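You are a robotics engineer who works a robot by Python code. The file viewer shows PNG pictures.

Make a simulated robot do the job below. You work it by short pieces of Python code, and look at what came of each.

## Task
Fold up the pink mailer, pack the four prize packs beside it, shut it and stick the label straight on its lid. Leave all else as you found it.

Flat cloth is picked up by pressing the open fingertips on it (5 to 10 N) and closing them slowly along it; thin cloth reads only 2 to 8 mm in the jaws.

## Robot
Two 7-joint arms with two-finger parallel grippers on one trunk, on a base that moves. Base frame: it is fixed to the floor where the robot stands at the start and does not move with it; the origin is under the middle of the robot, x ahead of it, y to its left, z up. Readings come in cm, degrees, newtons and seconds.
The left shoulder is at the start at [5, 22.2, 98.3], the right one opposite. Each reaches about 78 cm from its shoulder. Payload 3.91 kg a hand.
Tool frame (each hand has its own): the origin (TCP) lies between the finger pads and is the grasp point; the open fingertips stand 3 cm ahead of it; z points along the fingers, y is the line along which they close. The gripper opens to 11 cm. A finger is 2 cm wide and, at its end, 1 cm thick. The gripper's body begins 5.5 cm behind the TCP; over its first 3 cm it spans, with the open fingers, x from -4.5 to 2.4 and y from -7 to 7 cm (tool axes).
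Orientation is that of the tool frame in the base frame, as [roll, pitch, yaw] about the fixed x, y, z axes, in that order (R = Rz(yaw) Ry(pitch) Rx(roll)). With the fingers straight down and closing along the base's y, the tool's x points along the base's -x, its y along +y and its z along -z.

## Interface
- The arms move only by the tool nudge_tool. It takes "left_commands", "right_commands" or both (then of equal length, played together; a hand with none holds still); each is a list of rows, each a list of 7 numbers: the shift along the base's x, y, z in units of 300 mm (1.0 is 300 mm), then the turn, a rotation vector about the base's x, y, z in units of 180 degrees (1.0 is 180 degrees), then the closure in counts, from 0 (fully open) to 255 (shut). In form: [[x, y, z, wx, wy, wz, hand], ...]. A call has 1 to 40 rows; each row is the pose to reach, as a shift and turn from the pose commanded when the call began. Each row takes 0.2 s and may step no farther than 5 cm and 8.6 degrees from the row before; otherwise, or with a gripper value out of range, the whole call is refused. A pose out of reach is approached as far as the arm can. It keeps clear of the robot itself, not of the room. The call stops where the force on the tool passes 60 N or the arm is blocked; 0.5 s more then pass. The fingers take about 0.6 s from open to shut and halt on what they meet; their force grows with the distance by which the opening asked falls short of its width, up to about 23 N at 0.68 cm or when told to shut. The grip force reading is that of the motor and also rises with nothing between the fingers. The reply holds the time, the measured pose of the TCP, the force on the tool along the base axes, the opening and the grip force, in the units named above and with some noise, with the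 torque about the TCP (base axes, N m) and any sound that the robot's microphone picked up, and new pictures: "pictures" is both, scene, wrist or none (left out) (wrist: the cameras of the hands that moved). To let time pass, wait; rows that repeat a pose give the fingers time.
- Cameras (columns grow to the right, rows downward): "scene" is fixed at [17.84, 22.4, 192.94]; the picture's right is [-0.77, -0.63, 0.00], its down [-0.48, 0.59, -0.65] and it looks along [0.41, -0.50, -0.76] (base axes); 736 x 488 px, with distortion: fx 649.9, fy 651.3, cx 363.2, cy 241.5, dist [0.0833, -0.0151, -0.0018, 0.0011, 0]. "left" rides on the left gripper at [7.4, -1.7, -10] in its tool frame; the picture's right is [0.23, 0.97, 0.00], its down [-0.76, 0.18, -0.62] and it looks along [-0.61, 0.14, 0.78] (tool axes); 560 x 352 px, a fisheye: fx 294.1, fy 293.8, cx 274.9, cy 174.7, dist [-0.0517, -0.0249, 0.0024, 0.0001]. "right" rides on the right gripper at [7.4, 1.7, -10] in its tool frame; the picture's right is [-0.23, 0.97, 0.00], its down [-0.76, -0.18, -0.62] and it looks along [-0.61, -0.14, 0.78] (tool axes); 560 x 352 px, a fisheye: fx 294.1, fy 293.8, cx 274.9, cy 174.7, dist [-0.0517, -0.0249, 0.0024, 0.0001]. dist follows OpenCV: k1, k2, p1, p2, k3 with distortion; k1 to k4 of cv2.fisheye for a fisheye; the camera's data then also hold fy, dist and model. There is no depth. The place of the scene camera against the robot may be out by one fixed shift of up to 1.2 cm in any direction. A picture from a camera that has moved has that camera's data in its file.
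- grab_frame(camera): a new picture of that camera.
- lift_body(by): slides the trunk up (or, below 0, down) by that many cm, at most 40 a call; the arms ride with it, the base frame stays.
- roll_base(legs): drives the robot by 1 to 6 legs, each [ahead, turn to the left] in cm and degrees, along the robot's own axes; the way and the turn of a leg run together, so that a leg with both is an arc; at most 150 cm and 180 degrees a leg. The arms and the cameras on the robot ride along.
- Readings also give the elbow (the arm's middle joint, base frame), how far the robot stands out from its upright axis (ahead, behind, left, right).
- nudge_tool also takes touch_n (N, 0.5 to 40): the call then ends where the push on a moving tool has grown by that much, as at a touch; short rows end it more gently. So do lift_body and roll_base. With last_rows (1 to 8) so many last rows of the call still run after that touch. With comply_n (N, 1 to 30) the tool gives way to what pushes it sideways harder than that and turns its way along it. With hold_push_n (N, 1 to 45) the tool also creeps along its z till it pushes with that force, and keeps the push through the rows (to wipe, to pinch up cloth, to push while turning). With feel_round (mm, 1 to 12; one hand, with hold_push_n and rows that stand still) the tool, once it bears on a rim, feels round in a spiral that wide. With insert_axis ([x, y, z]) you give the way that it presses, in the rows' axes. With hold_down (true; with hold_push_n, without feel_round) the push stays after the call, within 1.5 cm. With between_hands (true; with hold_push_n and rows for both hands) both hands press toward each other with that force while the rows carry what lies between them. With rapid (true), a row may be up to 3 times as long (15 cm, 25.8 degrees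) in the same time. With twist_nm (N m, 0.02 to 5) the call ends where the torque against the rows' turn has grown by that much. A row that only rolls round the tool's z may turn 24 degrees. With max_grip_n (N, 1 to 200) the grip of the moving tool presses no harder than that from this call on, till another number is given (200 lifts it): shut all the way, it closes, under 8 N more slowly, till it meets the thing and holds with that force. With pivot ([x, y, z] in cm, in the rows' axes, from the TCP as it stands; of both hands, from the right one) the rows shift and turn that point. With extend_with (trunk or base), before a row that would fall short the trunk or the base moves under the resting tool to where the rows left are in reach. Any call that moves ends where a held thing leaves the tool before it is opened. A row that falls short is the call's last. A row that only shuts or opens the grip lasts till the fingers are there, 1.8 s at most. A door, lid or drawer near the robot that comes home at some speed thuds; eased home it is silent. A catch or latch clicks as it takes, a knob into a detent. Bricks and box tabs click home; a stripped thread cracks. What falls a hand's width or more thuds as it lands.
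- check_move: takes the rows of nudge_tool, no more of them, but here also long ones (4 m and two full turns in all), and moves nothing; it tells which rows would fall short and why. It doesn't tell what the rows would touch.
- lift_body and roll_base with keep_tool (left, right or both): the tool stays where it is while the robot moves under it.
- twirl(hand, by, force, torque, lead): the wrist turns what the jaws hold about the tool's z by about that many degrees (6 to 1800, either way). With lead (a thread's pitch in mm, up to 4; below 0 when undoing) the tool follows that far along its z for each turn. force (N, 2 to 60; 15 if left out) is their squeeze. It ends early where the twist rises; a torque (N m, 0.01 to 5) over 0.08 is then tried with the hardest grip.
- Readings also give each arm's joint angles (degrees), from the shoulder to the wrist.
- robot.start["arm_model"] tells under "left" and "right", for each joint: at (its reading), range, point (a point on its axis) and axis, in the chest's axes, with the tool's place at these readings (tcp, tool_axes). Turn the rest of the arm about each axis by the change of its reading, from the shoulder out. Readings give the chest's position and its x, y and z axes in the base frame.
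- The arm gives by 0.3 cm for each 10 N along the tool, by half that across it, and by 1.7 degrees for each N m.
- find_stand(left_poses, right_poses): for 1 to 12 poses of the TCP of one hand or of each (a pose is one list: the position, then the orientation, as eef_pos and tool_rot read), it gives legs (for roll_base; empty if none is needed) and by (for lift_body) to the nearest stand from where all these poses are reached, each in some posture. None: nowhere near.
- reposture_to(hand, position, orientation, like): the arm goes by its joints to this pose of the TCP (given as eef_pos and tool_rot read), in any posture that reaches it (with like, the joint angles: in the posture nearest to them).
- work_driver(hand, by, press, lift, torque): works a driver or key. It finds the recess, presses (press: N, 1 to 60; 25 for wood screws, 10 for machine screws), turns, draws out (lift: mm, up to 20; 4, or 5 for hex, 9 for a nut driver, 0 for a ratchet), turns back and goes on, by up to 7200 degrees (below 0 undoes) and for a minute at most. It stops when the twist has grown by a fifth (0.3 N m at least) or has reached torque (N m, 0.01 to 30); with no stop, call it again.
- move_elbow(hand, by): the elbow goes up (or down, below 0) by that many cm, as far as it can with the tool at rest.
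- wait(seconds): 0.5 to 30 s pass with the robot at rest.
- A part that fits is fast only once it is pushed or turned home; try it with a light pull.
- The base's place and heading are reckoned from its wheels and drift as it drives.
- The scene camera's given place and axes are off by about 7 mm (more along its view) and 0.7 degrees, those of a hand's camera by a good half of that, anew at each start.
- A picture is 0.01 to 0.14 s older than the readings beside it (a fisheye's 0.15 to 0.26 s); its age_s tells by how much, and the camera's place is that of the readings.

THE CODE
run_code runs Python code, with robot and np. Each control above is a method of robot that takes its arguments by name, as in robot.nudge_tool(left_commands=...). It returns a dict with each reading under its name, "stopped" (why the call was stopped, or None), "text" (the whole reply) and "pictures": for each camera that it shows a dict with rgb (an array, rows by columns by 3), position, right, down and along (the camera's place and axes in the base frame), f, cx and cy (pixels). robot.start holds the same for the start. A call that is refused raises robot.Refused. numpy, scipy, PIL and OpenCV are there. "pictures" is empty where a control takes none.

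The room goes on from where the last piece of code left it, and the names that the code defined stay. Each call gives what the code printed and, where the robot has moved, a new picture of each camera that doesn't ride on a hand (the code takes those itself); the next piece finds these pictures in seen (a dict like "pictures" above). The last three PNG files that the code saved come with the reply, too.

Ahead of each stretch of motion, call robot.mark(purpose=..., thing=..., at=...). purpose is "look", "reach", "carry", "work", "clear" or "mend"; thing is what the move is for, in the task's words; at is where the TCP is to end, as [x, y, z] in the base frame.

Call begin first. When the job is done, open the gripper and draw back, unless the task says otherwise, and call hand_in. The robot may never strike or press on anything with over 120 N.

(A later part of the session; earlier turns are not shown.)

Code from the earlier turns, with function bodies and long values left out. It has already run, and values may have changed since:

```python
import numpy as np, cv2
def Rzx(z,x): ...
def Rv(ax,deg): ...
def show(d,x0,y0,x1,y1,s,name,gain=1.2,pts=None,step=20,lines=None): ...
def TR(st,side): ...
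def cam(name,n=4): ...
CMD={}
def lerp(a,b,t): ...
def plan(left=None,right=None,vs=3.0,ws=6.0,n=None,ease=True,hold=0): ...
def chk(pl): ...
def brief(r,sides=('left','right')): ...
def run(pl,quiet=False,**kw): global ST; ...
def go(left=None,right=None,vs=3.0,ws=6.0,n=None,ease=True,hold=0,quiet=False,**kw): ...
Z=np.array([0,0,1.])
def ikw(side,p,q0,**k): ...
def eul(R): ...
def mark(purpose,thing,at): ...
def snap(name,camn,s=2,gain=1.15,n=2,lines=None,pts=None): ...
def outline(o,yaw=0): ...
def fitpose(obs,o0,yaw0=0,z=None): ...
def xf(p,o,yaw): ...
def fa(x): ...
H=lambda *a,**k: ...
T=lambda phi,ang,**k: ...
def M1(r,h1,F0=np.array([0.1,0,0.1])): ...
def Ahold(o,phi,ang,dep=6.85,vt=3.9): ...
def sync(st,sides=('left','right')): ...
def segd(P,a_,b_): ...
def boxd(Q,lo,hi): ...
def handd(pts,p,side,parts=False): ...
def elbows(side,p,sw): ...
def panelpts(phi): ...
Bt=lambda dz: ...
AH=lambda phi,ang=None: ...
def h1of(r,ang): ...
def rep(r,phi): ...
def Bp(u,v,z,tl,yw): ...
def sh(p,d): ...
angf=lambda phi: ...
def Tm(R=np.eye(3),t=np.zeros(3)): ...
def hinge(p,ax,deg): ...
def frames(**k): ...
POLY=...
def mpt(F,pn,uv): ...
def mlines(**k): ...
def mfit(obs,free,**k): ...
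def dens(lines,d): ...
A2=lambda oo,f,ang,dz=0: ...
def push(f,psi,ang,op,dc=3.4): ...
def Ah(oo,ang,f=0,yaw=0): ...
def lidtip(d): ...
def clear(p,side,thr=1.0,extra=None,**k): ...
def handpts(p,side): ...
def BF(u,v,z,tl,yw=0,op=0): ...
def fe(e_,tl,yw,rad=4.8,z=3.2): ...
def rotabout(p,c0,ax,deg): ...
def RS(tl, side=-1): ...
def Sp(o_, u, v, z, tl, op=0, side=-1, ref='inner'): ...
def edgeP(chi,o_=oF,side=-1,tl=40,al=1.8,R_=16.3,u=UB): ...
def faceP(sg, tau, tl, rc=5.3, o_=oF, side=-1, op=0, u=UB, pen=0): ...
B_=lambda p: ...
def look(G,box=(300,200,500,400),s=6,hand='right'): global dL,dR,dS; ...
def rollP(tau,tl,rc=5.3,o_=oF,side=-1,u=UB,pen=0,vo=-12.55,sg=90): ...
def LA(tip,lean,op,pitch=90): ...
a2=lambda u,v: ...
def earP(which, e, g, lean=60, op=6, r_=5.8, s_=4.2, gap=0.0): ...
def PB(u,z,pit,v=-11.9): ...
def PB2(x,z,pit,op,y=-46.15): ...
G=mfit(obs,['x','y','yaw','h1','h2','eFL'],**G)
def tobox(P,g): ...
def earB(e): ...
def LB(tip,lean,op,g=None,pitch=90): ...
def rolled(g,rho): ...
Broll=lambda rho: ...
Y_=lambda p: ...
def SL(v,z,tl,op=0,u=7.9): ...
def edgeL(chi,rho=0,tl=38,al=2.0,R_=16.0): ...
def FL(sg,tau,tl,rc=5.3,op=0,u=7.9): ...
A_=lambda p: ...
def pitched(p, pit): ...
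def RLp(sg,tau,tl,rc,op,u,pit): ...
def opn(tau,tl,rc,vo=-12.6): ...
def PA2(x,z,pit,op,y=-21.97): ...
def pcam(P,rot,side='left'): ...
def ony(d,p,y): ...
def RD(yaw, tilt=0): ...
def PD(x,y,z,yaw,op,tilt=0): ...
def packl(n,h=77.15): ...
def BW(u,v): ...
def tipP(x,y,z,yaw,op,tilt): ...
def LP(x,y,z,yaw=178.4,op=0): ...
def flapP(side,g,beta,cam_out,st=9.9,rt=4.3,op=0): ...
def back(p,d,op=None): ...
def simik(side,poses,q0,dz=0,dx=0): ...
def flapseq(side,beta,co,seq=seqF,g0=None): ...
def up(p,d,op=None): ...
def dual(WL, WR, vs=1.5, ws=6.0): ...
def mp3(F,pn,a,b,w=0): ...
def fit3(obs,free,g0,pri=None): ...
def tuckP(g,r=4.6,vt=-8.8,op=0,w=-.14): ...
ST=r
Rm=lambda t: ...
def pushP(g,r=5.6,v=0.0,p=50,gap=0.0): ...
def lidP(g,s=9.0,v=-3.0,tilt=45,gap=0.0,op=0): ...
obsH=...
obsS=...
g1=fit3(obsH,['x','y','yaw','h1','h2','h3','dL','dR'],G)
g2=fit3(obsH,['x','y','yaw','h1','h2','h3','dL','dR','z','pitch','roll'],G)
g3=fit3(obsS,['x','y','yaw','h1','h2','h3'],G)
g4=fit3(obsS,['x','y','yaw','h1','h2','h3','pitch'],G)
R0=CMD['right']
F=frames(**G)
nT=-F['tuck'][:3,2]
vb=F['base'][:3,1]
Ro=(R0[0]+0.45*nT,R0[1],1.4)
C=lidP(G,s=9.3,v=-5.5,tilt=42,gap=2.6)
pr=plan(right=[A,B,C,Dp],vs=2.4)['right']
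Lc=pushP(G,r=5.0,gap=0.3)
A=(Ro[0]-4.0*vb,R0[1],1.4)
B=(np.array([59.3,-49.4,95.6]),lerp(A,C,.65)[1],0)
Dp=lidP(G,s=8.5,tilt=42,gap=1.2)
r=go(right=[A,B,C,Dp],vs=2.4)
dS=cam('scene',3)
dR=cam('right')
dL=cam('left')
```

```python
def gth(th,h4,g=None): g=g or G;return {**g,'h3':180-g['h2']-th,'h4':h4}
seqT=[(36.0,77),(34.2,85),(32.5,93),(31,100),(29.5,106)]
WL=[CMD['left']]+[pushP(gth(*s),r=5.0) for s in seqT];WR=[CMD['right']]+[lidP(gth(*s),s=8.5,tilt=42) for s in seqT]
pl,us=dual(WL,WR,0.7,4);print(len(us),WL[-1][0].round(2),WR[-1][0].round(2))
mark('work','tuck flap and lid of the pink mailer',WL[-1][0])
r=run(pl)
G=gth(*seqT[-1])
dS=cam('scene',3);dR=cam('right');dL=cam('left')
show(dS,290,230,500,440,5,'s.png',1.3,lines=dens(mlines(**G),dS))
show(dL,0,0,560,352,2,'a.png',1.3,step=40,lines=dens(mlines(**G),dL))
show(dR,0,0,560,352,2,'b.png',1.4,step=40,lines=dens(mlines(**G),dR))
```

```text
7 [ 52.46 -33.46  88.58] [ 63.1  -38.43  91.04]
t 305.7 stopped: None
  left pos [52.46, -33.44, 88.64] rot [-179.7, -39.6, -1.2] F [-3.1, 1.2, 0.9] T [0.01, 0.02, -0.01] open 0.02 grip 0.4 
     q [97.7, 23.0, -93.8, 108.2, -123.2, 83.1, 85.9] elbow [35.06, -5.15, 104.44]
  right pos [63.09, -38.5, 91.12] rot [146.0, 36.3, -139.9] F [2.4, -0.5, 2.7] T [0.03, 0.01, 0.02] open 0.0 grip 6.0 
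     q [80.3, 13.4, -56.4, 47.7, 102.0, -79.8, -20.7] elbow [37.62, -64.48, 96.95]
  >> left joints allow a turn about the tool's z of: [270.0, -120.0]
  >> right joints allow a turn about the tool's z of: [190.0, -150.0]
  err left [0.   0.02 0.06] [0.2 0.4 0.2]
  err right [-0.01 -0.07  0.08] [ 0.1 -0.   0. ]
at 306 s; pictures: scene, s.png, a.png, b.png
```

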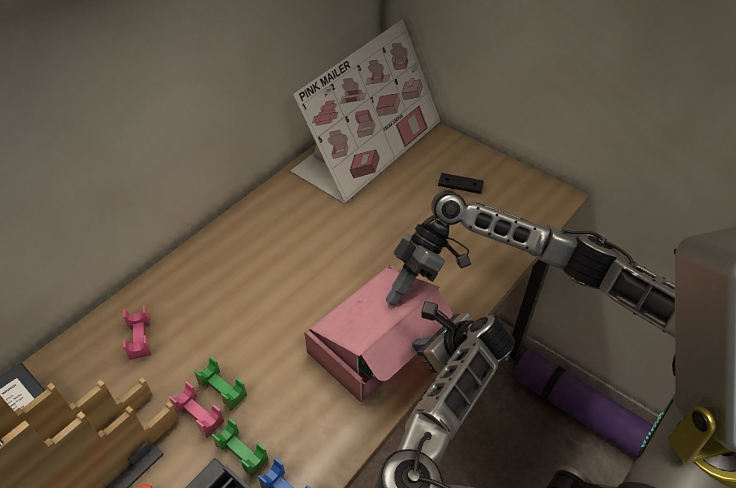

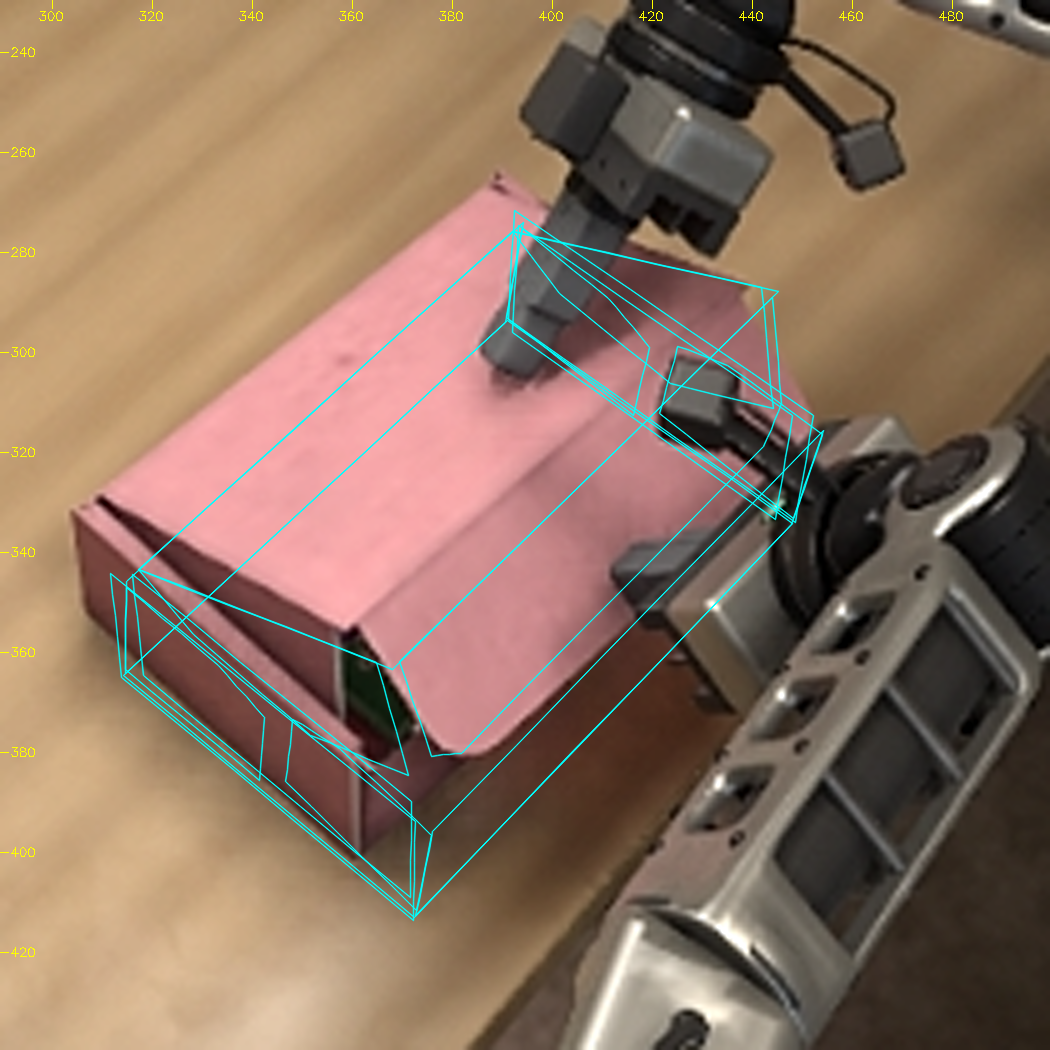

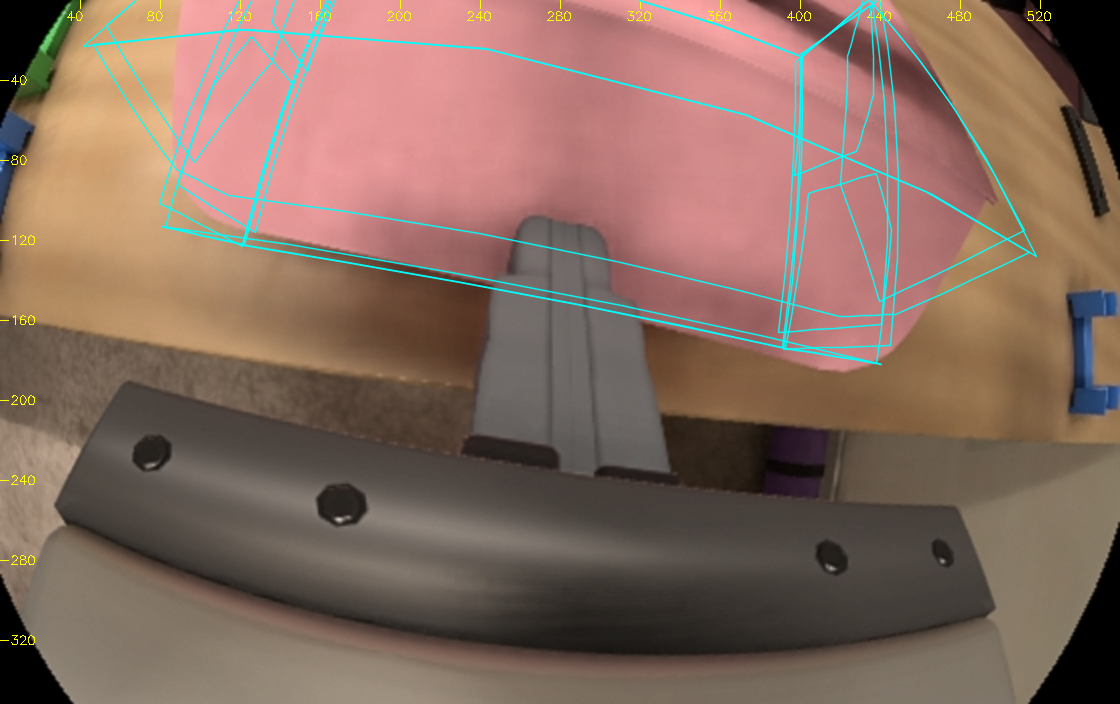

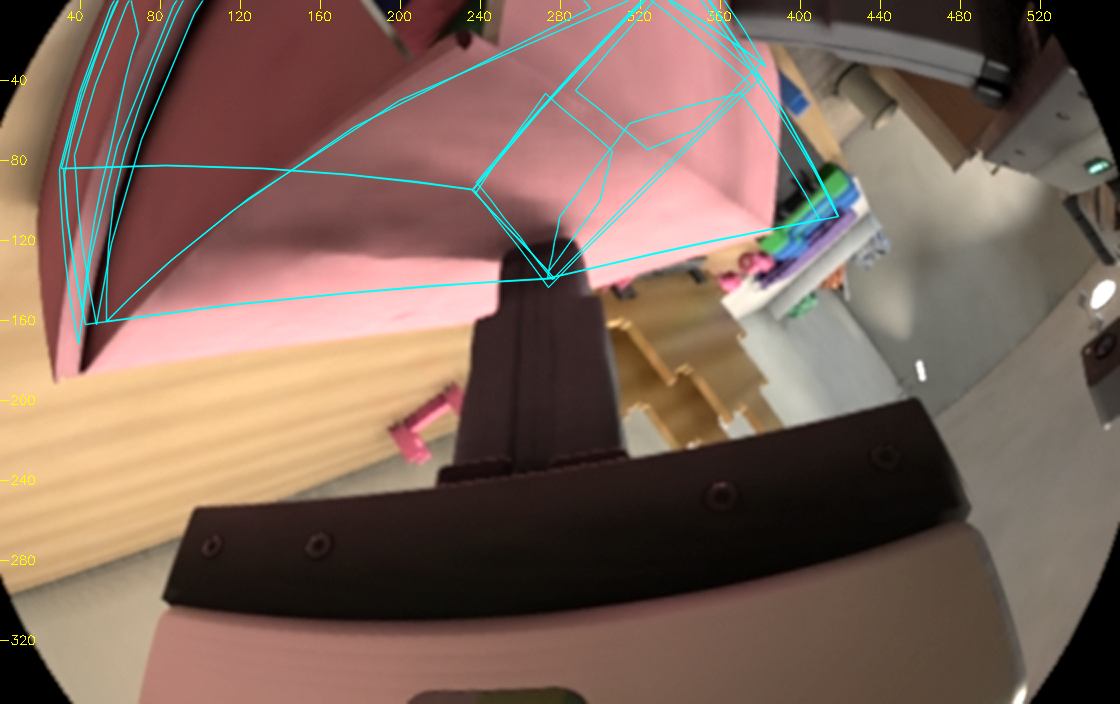

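```python
show(dS,295,255,460,410,7,'s.png',1.4)
show(dR,20,0,420,210,3,'b.png',1.4)
show(dL,70,0,520,200,3,'a.png',1.2)
```

```text
at 306 s; pictures: s.png, b.png, a.png
```

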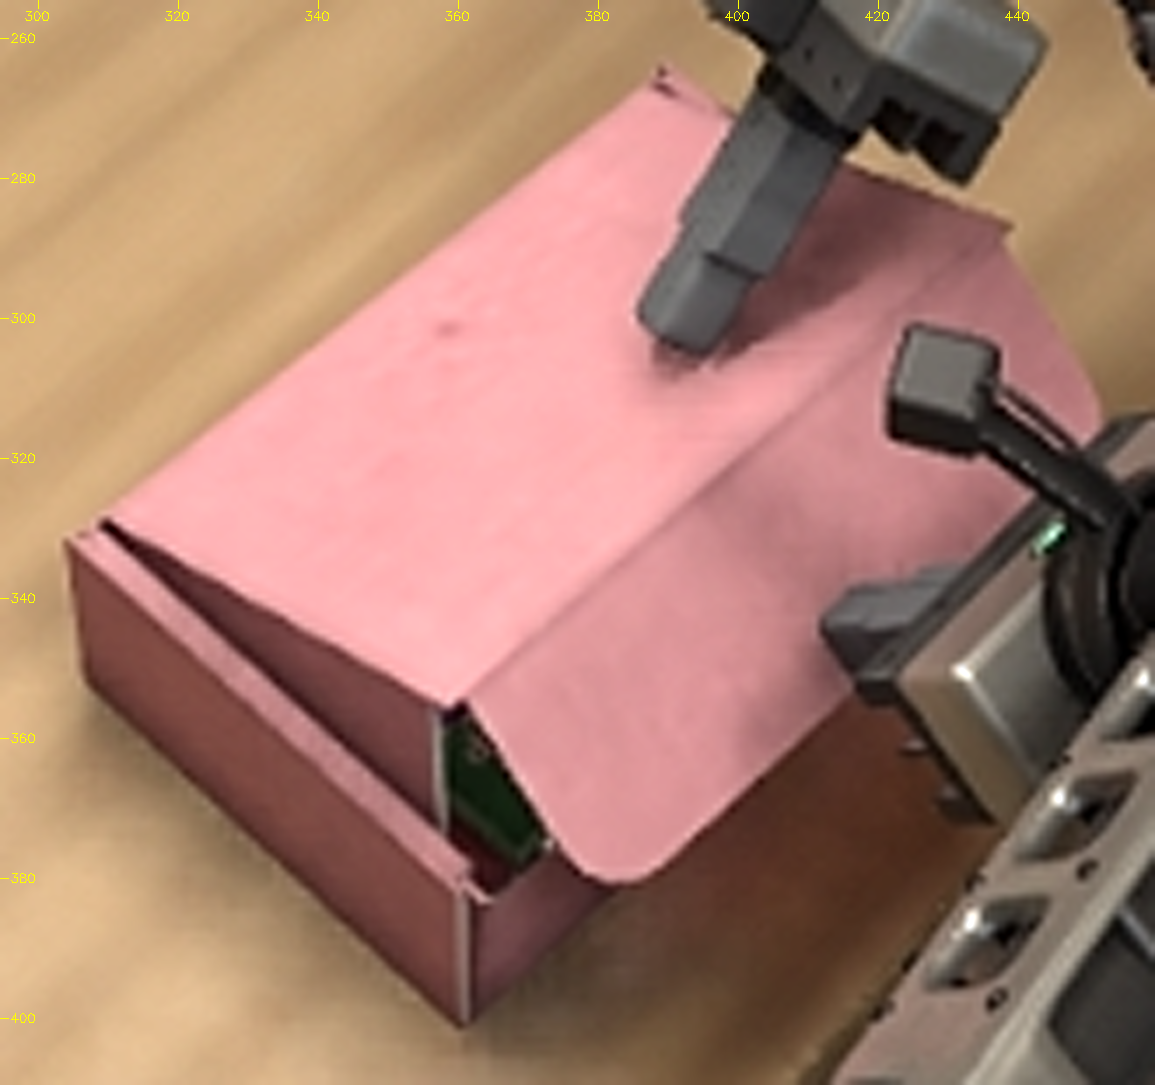

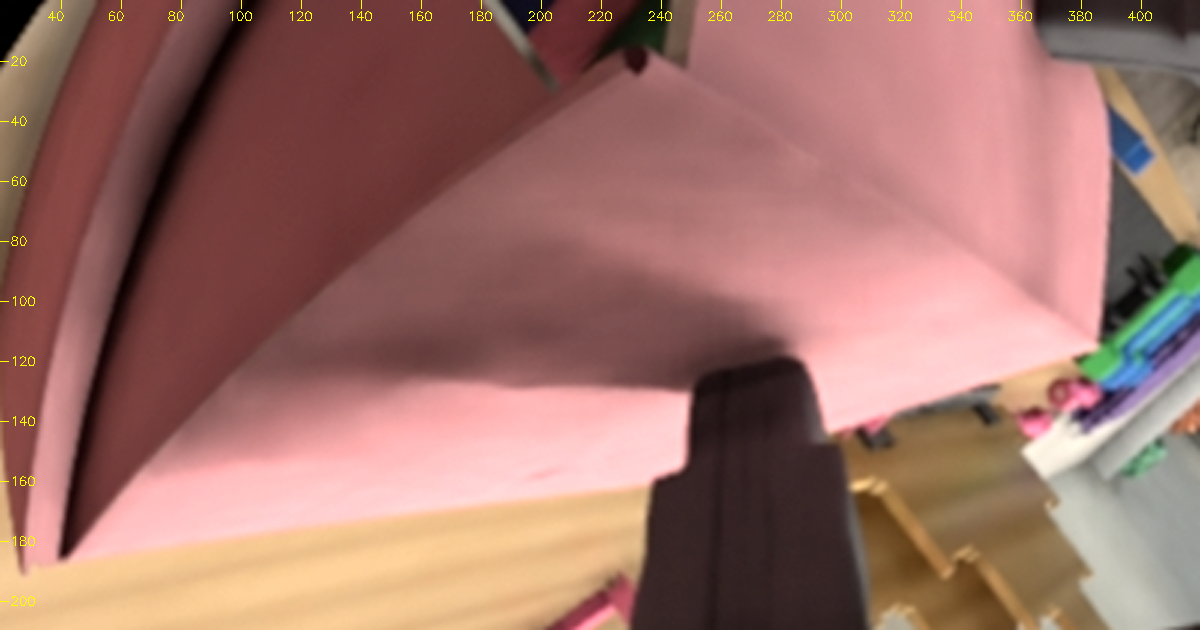

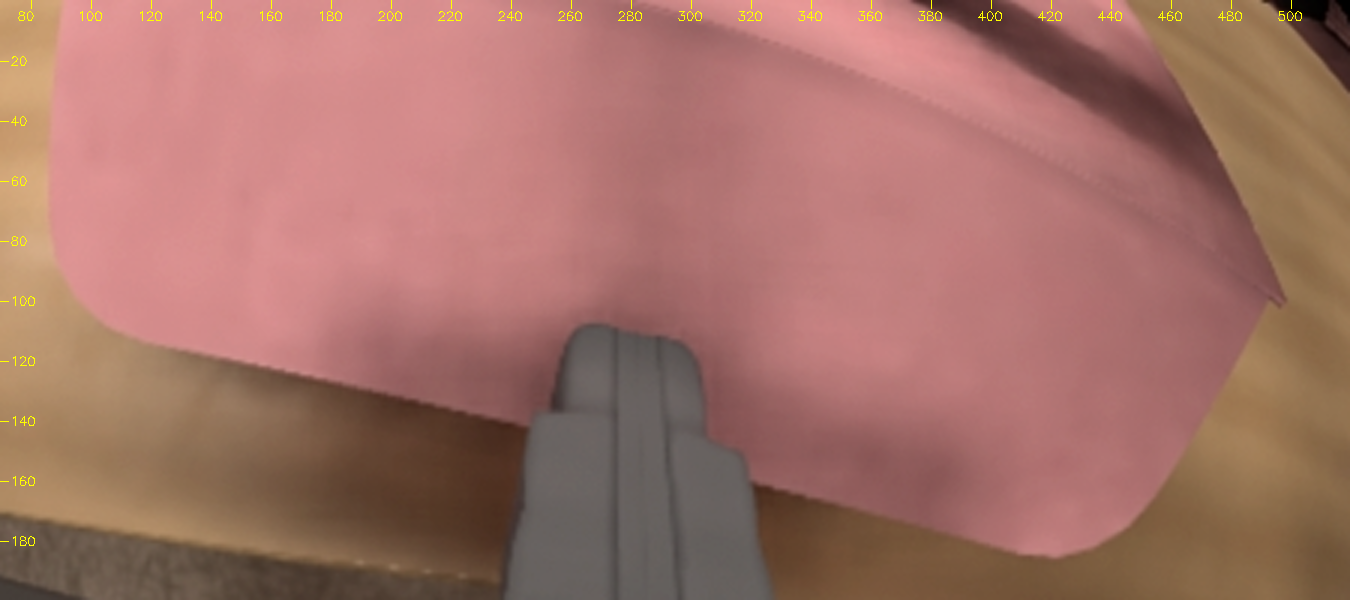

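```python
pxf=lambda x0,y0,s:(lambda u,v:(x0+(u+.5)/s-.5,y0+(v+.5)/s-.5))
ps=pxf(295,255,7);pr3=pxf(20,0,3);pl3=pxf(70,0,3)
SOFF=np.array([0.08,0.48,0])   # scene camera against the hands' frame at this stand
def shifted(d): e=dict(d);e['position']=d['position']+SOFF;return e
dS2=shifted(dS)
obsS=[(dS2,'base',(16.1,12.55,7.85),ps(67,540)),(dS2,'base',(16.1,12.55,-.2),ps(85,680)),(dS2,'base',(0.1,12.55,7.85),ps(457,880)),(dS2,'base',(0.1,12.55,-.2),ps(462,1028)),
(dS2,'front',(-7.6,12.1,-.14),ps(487,900)),(dS2,'lid',(23.9,11.4,-.28),ps(104,520)),(dS2,'lid',(39.3,11.4,-.2),ps(450,710)),(dS2,'lid',(39.3,-11.4,-.2),ps(1012,226)),(dS2,'base',(16.1,-12.55,7.85),ps(663,62)),(dS2,'tuck',(45.85,10.2,-.2),ps(607,880))]
obsH=[(dR,'lid',(39.3,-11.4,-.14),pr3(637,58)),(dR,'lid',(39.3,11.4,-.2),pr3(1098,346)),(dR,'lid',(23.9,-11.4,-.28),pr3(68,558)),(dR,'base',(16.1,-12.55,7.85),pr3(24,572)),
(dL,'lid',(39.3,-11.4,-.14),pl3(1285,303)),(dL,'tuck',(45.85,10.2,-.28),pl3(82,305)),(dL,'tuck',(45.85,-10.2,-.28),pl3(1118,535))]
g1=fit3(obsS,['x','y','yaw','h1','h2','h3','h4'],G)
g2=fit3(obsS+obsH,['x','y','yaw','h1','h2','h3','h4'],G)
for g in(g1,g2):
    F=frames(**g);print('theta',round(180-g['h2']-g['h3'],1),mp3(F,'lid',23.9,0).round(2),mp3(F,'lid',39.3,0).round(2),mp3(F,'tuck',46.3,0).round(2),mp3(F,'front',-7.6,0).round(2))
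F=frames(**g2)
for s,pn in(('left','tuck'),('right','lid')):
    P,R=TR(ST,s)
    for e in(.9,-.9): print(s,(np.linalg.inv(F[pn])@np.r_[P+3*R[:,2]+e*R[:,0],1])[:3].round(2))
show(dS,290,230,500,440,5,'s.png',1.3,lines=dens(mlines(**g2),dS2))
```

```text
{'x': 57.33, 'y': -33.63, 'yaw': -4.04, 'h1': 85.72, 'h2': 93.92, 'h3': 63.12, 'h4': 71.29} res cm [-0.1, -0.16, -0.09, 0.15, 0.03, 0.24, -0.07, 0.12, 0.05, -0.05, -0.03, -0.13, 0.03, 0.01, 0.14, -0.22, 0.08, -0.27, -0.04, 0.19, 0.0, -0.0, -0.0, 0.0, -0.0, 0.0, -0.0]
{'x': 57.3, 'y': -33.62, 'yaw': -3.92, 'h1': 86.18, 'h2': 93.96, 'h3': 62.64, 'h4': 70.27} res cm [-0.1, -0.09, -0.08, 0.23, 0.07, 0.29, -0.03, 0.17, 0.04, -0.04, -0.02, -0.06, 0.03, -0.03, 0.12, -0.29, 0.05, -0.24, 0.06, 0.17, -0.06, -0.06, 0.17, 0.15, -0.17, 0.43, -0.22, 0.39, 0.19, 0.07, -0.2, -0.18, -0.58, 0.19, 0.0, -0.0, -0.0, 0.0, -0.0, 0.0, -0.0]
theta 23.0 [ 72.86 -34.73  84.08] [ 58.72 -33.73  90.09] [ 54.08 -33.4   84.86] [ 56.86 -33.6   83.98]
theta 23.4 [ 72.82 -34.68  84.08] [ 58.72 -33.71  90.2 ] [ 53.95 -33.39  85.09] [ 56.89 -33.59  83.98]
left [ 4.421e+01 -2.000e-02 -4.200e-01]
left [45.99 -0.08 -0.65]
right [34.94 -2.75 -0.13]
right [34.4  -1.74 -1.52]
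at 306 s; pictures: s.png
```

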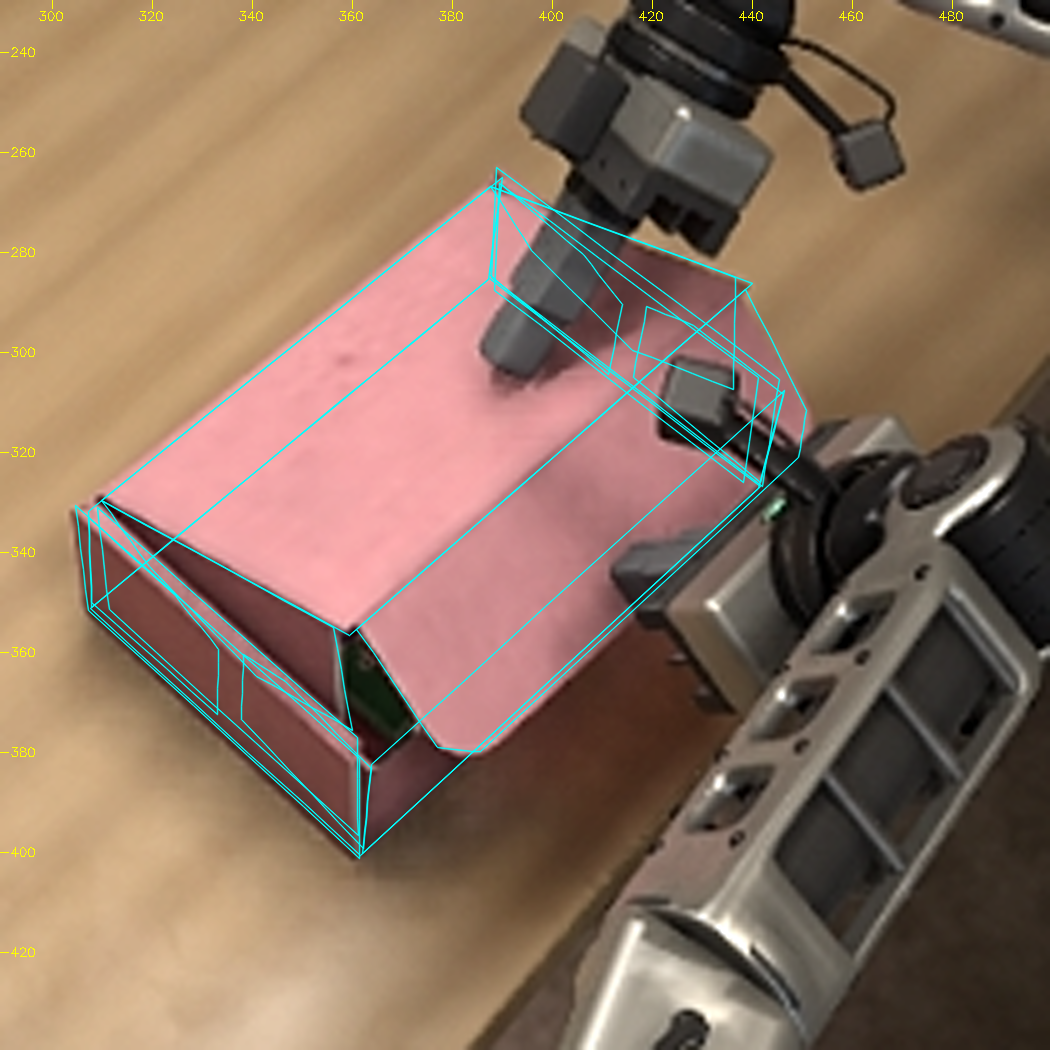

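```python
G.update({k_:g2[k_] for k_ in('x','y','yaw','h1','h2')});G.update(h3=62.8,h4=71)
def lidP(g,s=9.0,v=-3.0,tilt=45,gap=0.0,op=0,fw=0.0):
    T_=frames(**g)['lid'];n=-T_[:3,2];t=np.radians(tilt);f=np.radians(fw)
    z=Rv(Z,g['yaw'])@np.array([np.sin(f),np.cos(f)*np.cos(t),-np.cos(f)*np.sin(t)]);x=-(n-(n@z)*z);x/=np.linalg.norm(x)
    c=(T_@np.array([23.9+s,v,-.28,1]))[:3]
    return (c+n*gap-0.9*x-3*z,Rzx(z,x),op)
print('left model vs cmd',pushP(G,r=4.9,gap=.1)[0].round(2),CMD['left'][0].round(2))
gA=gth(28.8,67)
WR=[CMD['right'],lidP(gth(26,69),s=10.3,v=-2.5,tilt=44,gap=1.0,fw=4),lidP(gA,s=7.5,v=-1.2,tilt=47,gap=1.0,fw=13),lidP(gA,s=5.3,v=-.5,tilt=48,gap=0.35,fw=19)]
WL=[CMD['left'],pushP(gth(26,69),r=4.8,gap=.1),pushP(gA,r=4.65,gap=.1),pushP(gA,r=4.55,gap=.1)]
pl,us=dual(WL,WR,1.0,4)
for b,(q,e,a_,el) in zip(pl['right'],simik('right',pl['right'],ST['right_joint angles'])): print(b[0].round(1),clear(b,'right',1.5,**gA),q.round(0),round(e,2))
rr=chk(pl);assert 'every row' in rr['text']
mark('mend','lid and tuck flap of the pink mailer',WR[-1][0])
r=run(pl)
G=gA
dS=shifted(cam('scene',3));dR=cam('right');dL=cam('left')
show(dS,290,230,500,440,5,'s.png',1.3,lines=dens(mlines(**G),dS))
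show(dL,0,0,560,352,2,'a.png',1.3,step=40,lines=dens(mlines(**G),dL))
show(dR,0,0,560,352,2,'b.png',1.4,step=40,lines=dens(mlines(**G),dR))
```

```text
left model vs cmd [ 52.53 -33.29  88.5 ] [ 52.46 -33.46  88.58]
[ 63.5 -38.4  91.5] ['f1-lid:-0.1', 'f-1-lid:-0.0'] [ 81.  14. -57.  49. 101. -78. -18.] 0.0
[ 64.  -38.3  92.2] ['f1-lid:0.4', 'f-1-lid:0.6'] [ 81.  14. -58.  51.  99. -76. -16.] 0.0
[ 64.7 -38.   92.2] ['f1-lid:0.8', 'f-1-lid:0.9'] [ 82.  14. -59.  52.  96. -74. -12.] 0.0
[ 65.6 -37.6  91.9] ['f1-lid:1.0', 'f-1-lid:1.0'] [ 82.  14. -60.  52.  94. -71.  -7.] 0.0
[ 66.5 -37.2  91.5] ['f1-lid:1.2', 'f-1-lid:1.2'] [ 82.  13. -61.  52.  91. -68.  -2.] 0.0
[ 67.1 -36.9  90.9] ['cam-lid:1.0', 'f1-lid:1.0', 'f-1-lid:1.0', 'cam-tuck:1.1'] [ 82.  13. -62.  52.  89. -65.   1.] 0.0
[ 67.6 -36.6  90.3] ['cam-lid:0.4', 'f1-lid:0.8', 'f-1-lid:0.8', 'cam-tuck:0.4', 'cam-dR:1.3'] [ 81.  12. -63.  53.  87. -63.   3.] 0.0
[ 68.  -36.5  89.9] ['cam-lid:-0.1', 'arm-lid:1.4', 'f1-lid:0.6', 'f-1-lid:0.6', 'cam-tuck:-0.1', 'arm-tuck:1.4', 'cam-dR:0.9'] [ 81.  12. -64.  53.  85. -61.   5.] 0.0
every row is in reach
t 308.3 stopped: None
  left pos [52.98, -33.24, 90.89] rot [179.7, -40.1, -3.6] F [-1.3, -0.5, 2.1] T [0.0, -0.02, -0.02] open 0.02 grip 0.5 
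     q [100.7, 24.5, -92.9, 107.6, -119.7, 80.9, 81.5] elbow [34.66, -4.23, 105.81]
  right pos [68.26, -36.46, 89.86] rot [153.8, 38.7, -159.5] F [-0.2, -0.2, 0.0] T [0.02, 0.01, -0.01] open 0.0 grip 5.0 
     q [82.2, 12.3, -65.9, 52.4, 87.4, -60.3, 4.6] elbow [37.85, -63.63, 97.82]
  >> left joints allow a turn about the tool's z of: [260.0, -130.0]
  >> right joints allow a turn about the tool's z of: [170.0, -170.0]
  err left [0.07 0.07 0.14] [-0.2 -0.1  0.1]
  err right [ 0.25 -0.    0.  ] [ 0.2 -0.1 -0.2]
at 308 s; pictures: scene, s.png, a.png, b.png
```

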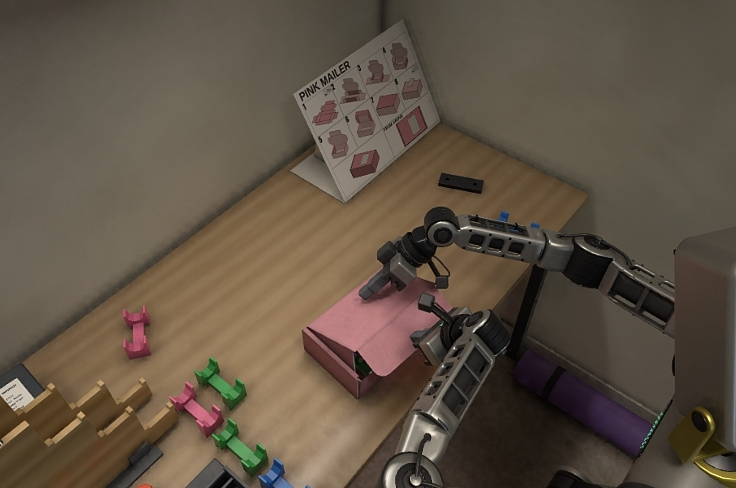

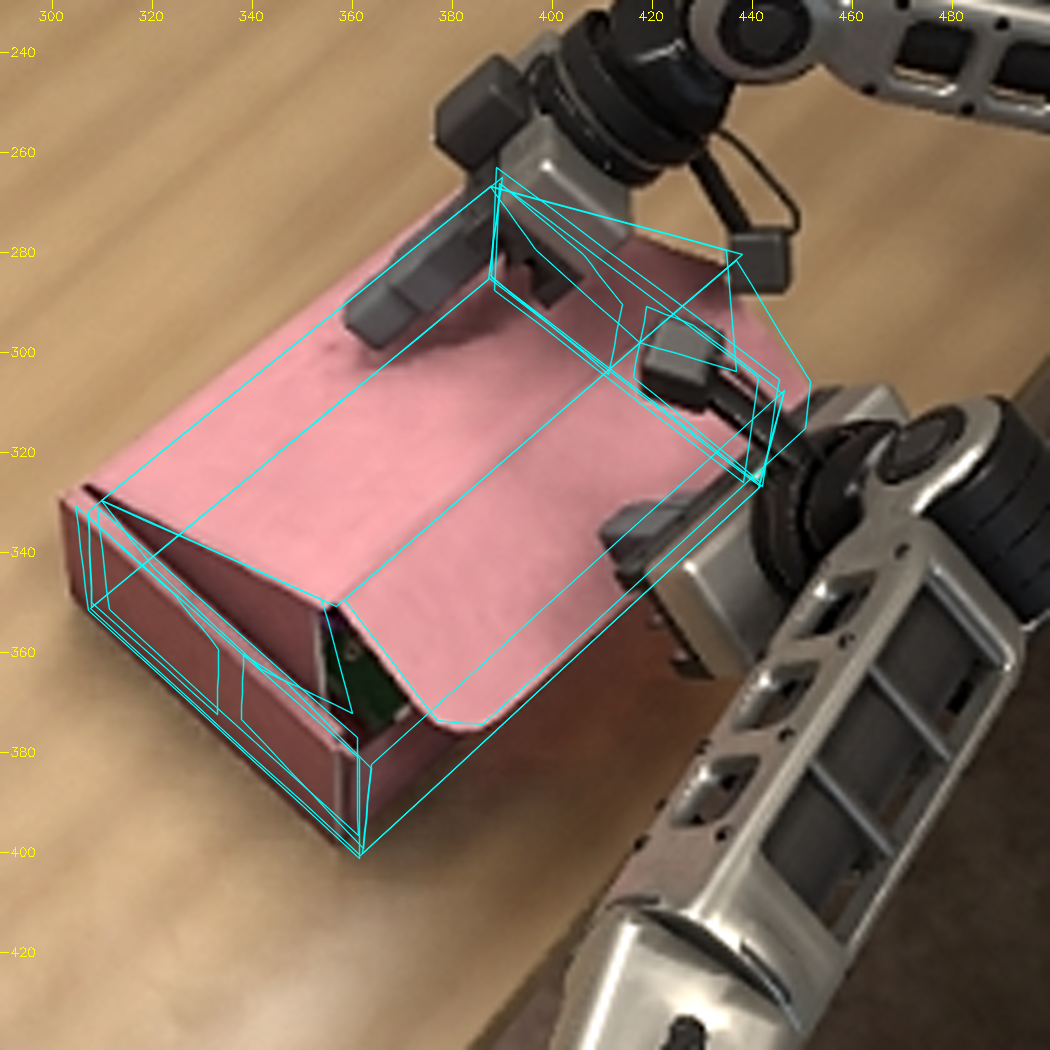

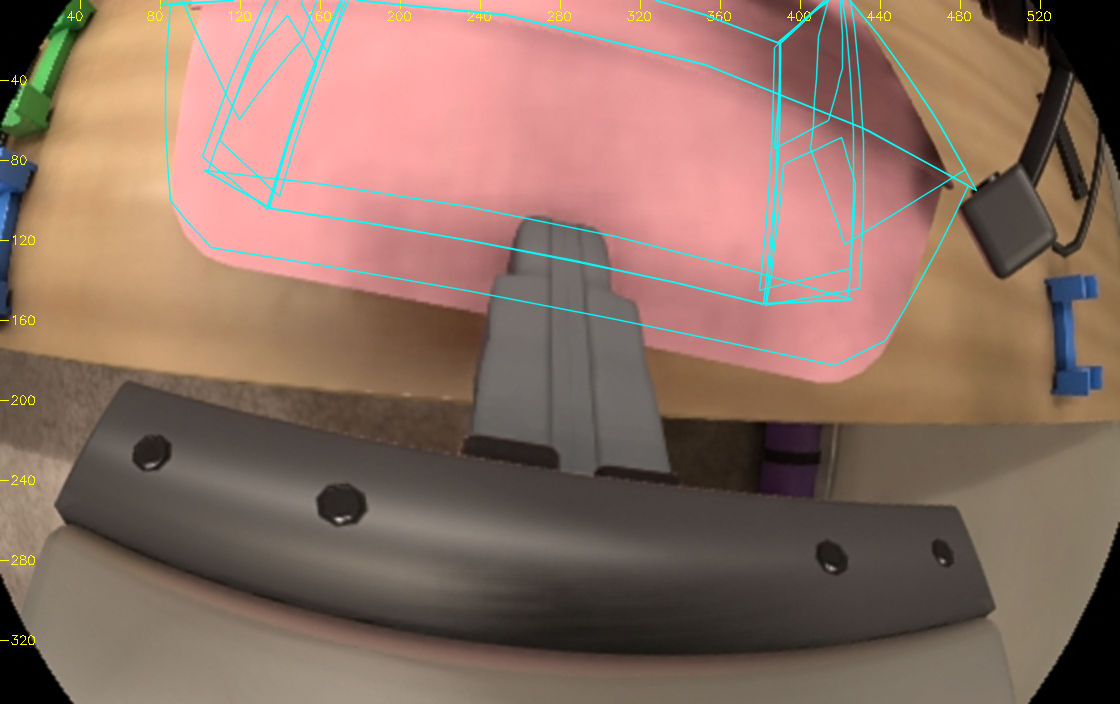

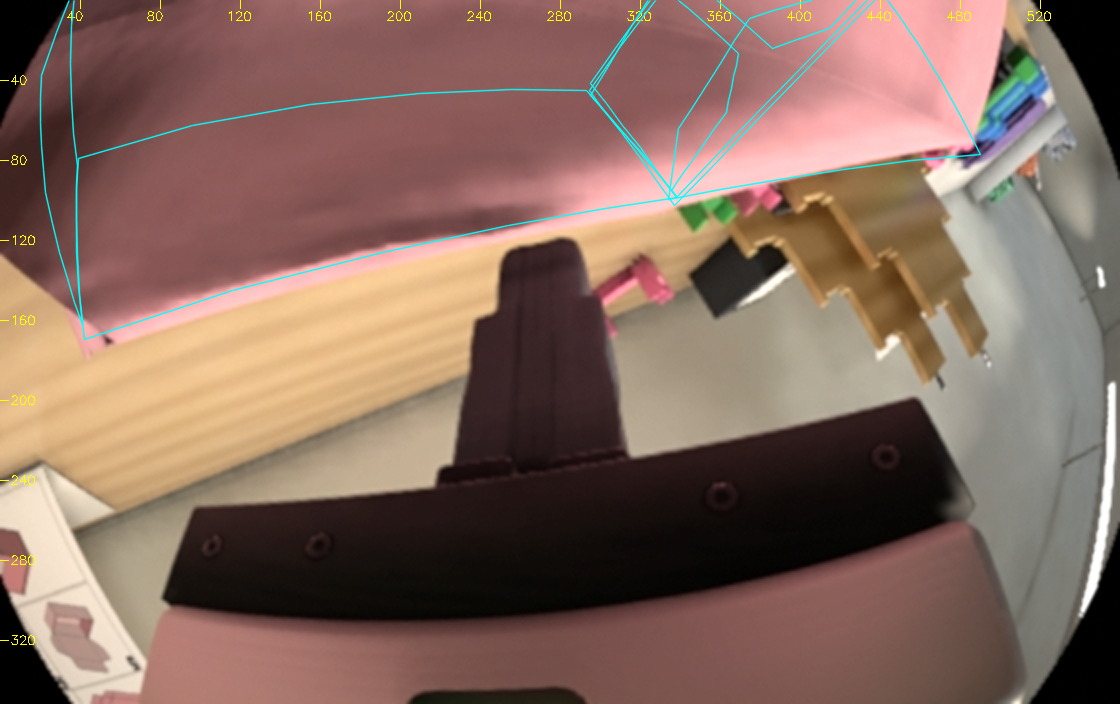

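```python
mark('mend','pink mailer',CMD['right'][0])
r=robot.roll_base(legs=[[13,0]],keep_tool='both');ST=r;sync(r);brief(r);print(r['robot x, y, heading'],r['chest position'])
dS0=cam('scene',3);dS=shifted(dS0);dR=cam('right');dL=cam('left')
show(dS,295,255,460,410,7,'s.png',1.4)
show(dR,0,0,520,210,3,'b.png',1.4)
show(dL,70,0,540,220,3,'a.png',1.2)
```

```text
t 311.7 stopped: None
  left pos [53.26, -33.05, 90.68] rot [179.7, -40.1, -3.6] F [-0.8, 1.4, 1.2] T [0.01, 0.0, -0.01] open 0.02 grip 1.4 
     q [102.8, 23.7, -90.3, 132.9, -116.9, 95.2, 103.5] elbow [47.74, -4.24, 106.91]
  right pos [68.69, -36.4, 89.85] rot [153.7, 38.6, -159.4] F [0.0, 1.1, 0.2] T [-0.01, 0.01, -0.03] open 0.0 grip 5.5 
     q [77.2, 30.5, -69.0, 97.4, 75.6, -60.2, 35.6] elbow [48.02, -72.48, 95.73]
[16.15, -37.64, 1.1] [16.11, -37.3, 100.94]
at 312 s; pictures: scene, s.png, b.png, a.png
```

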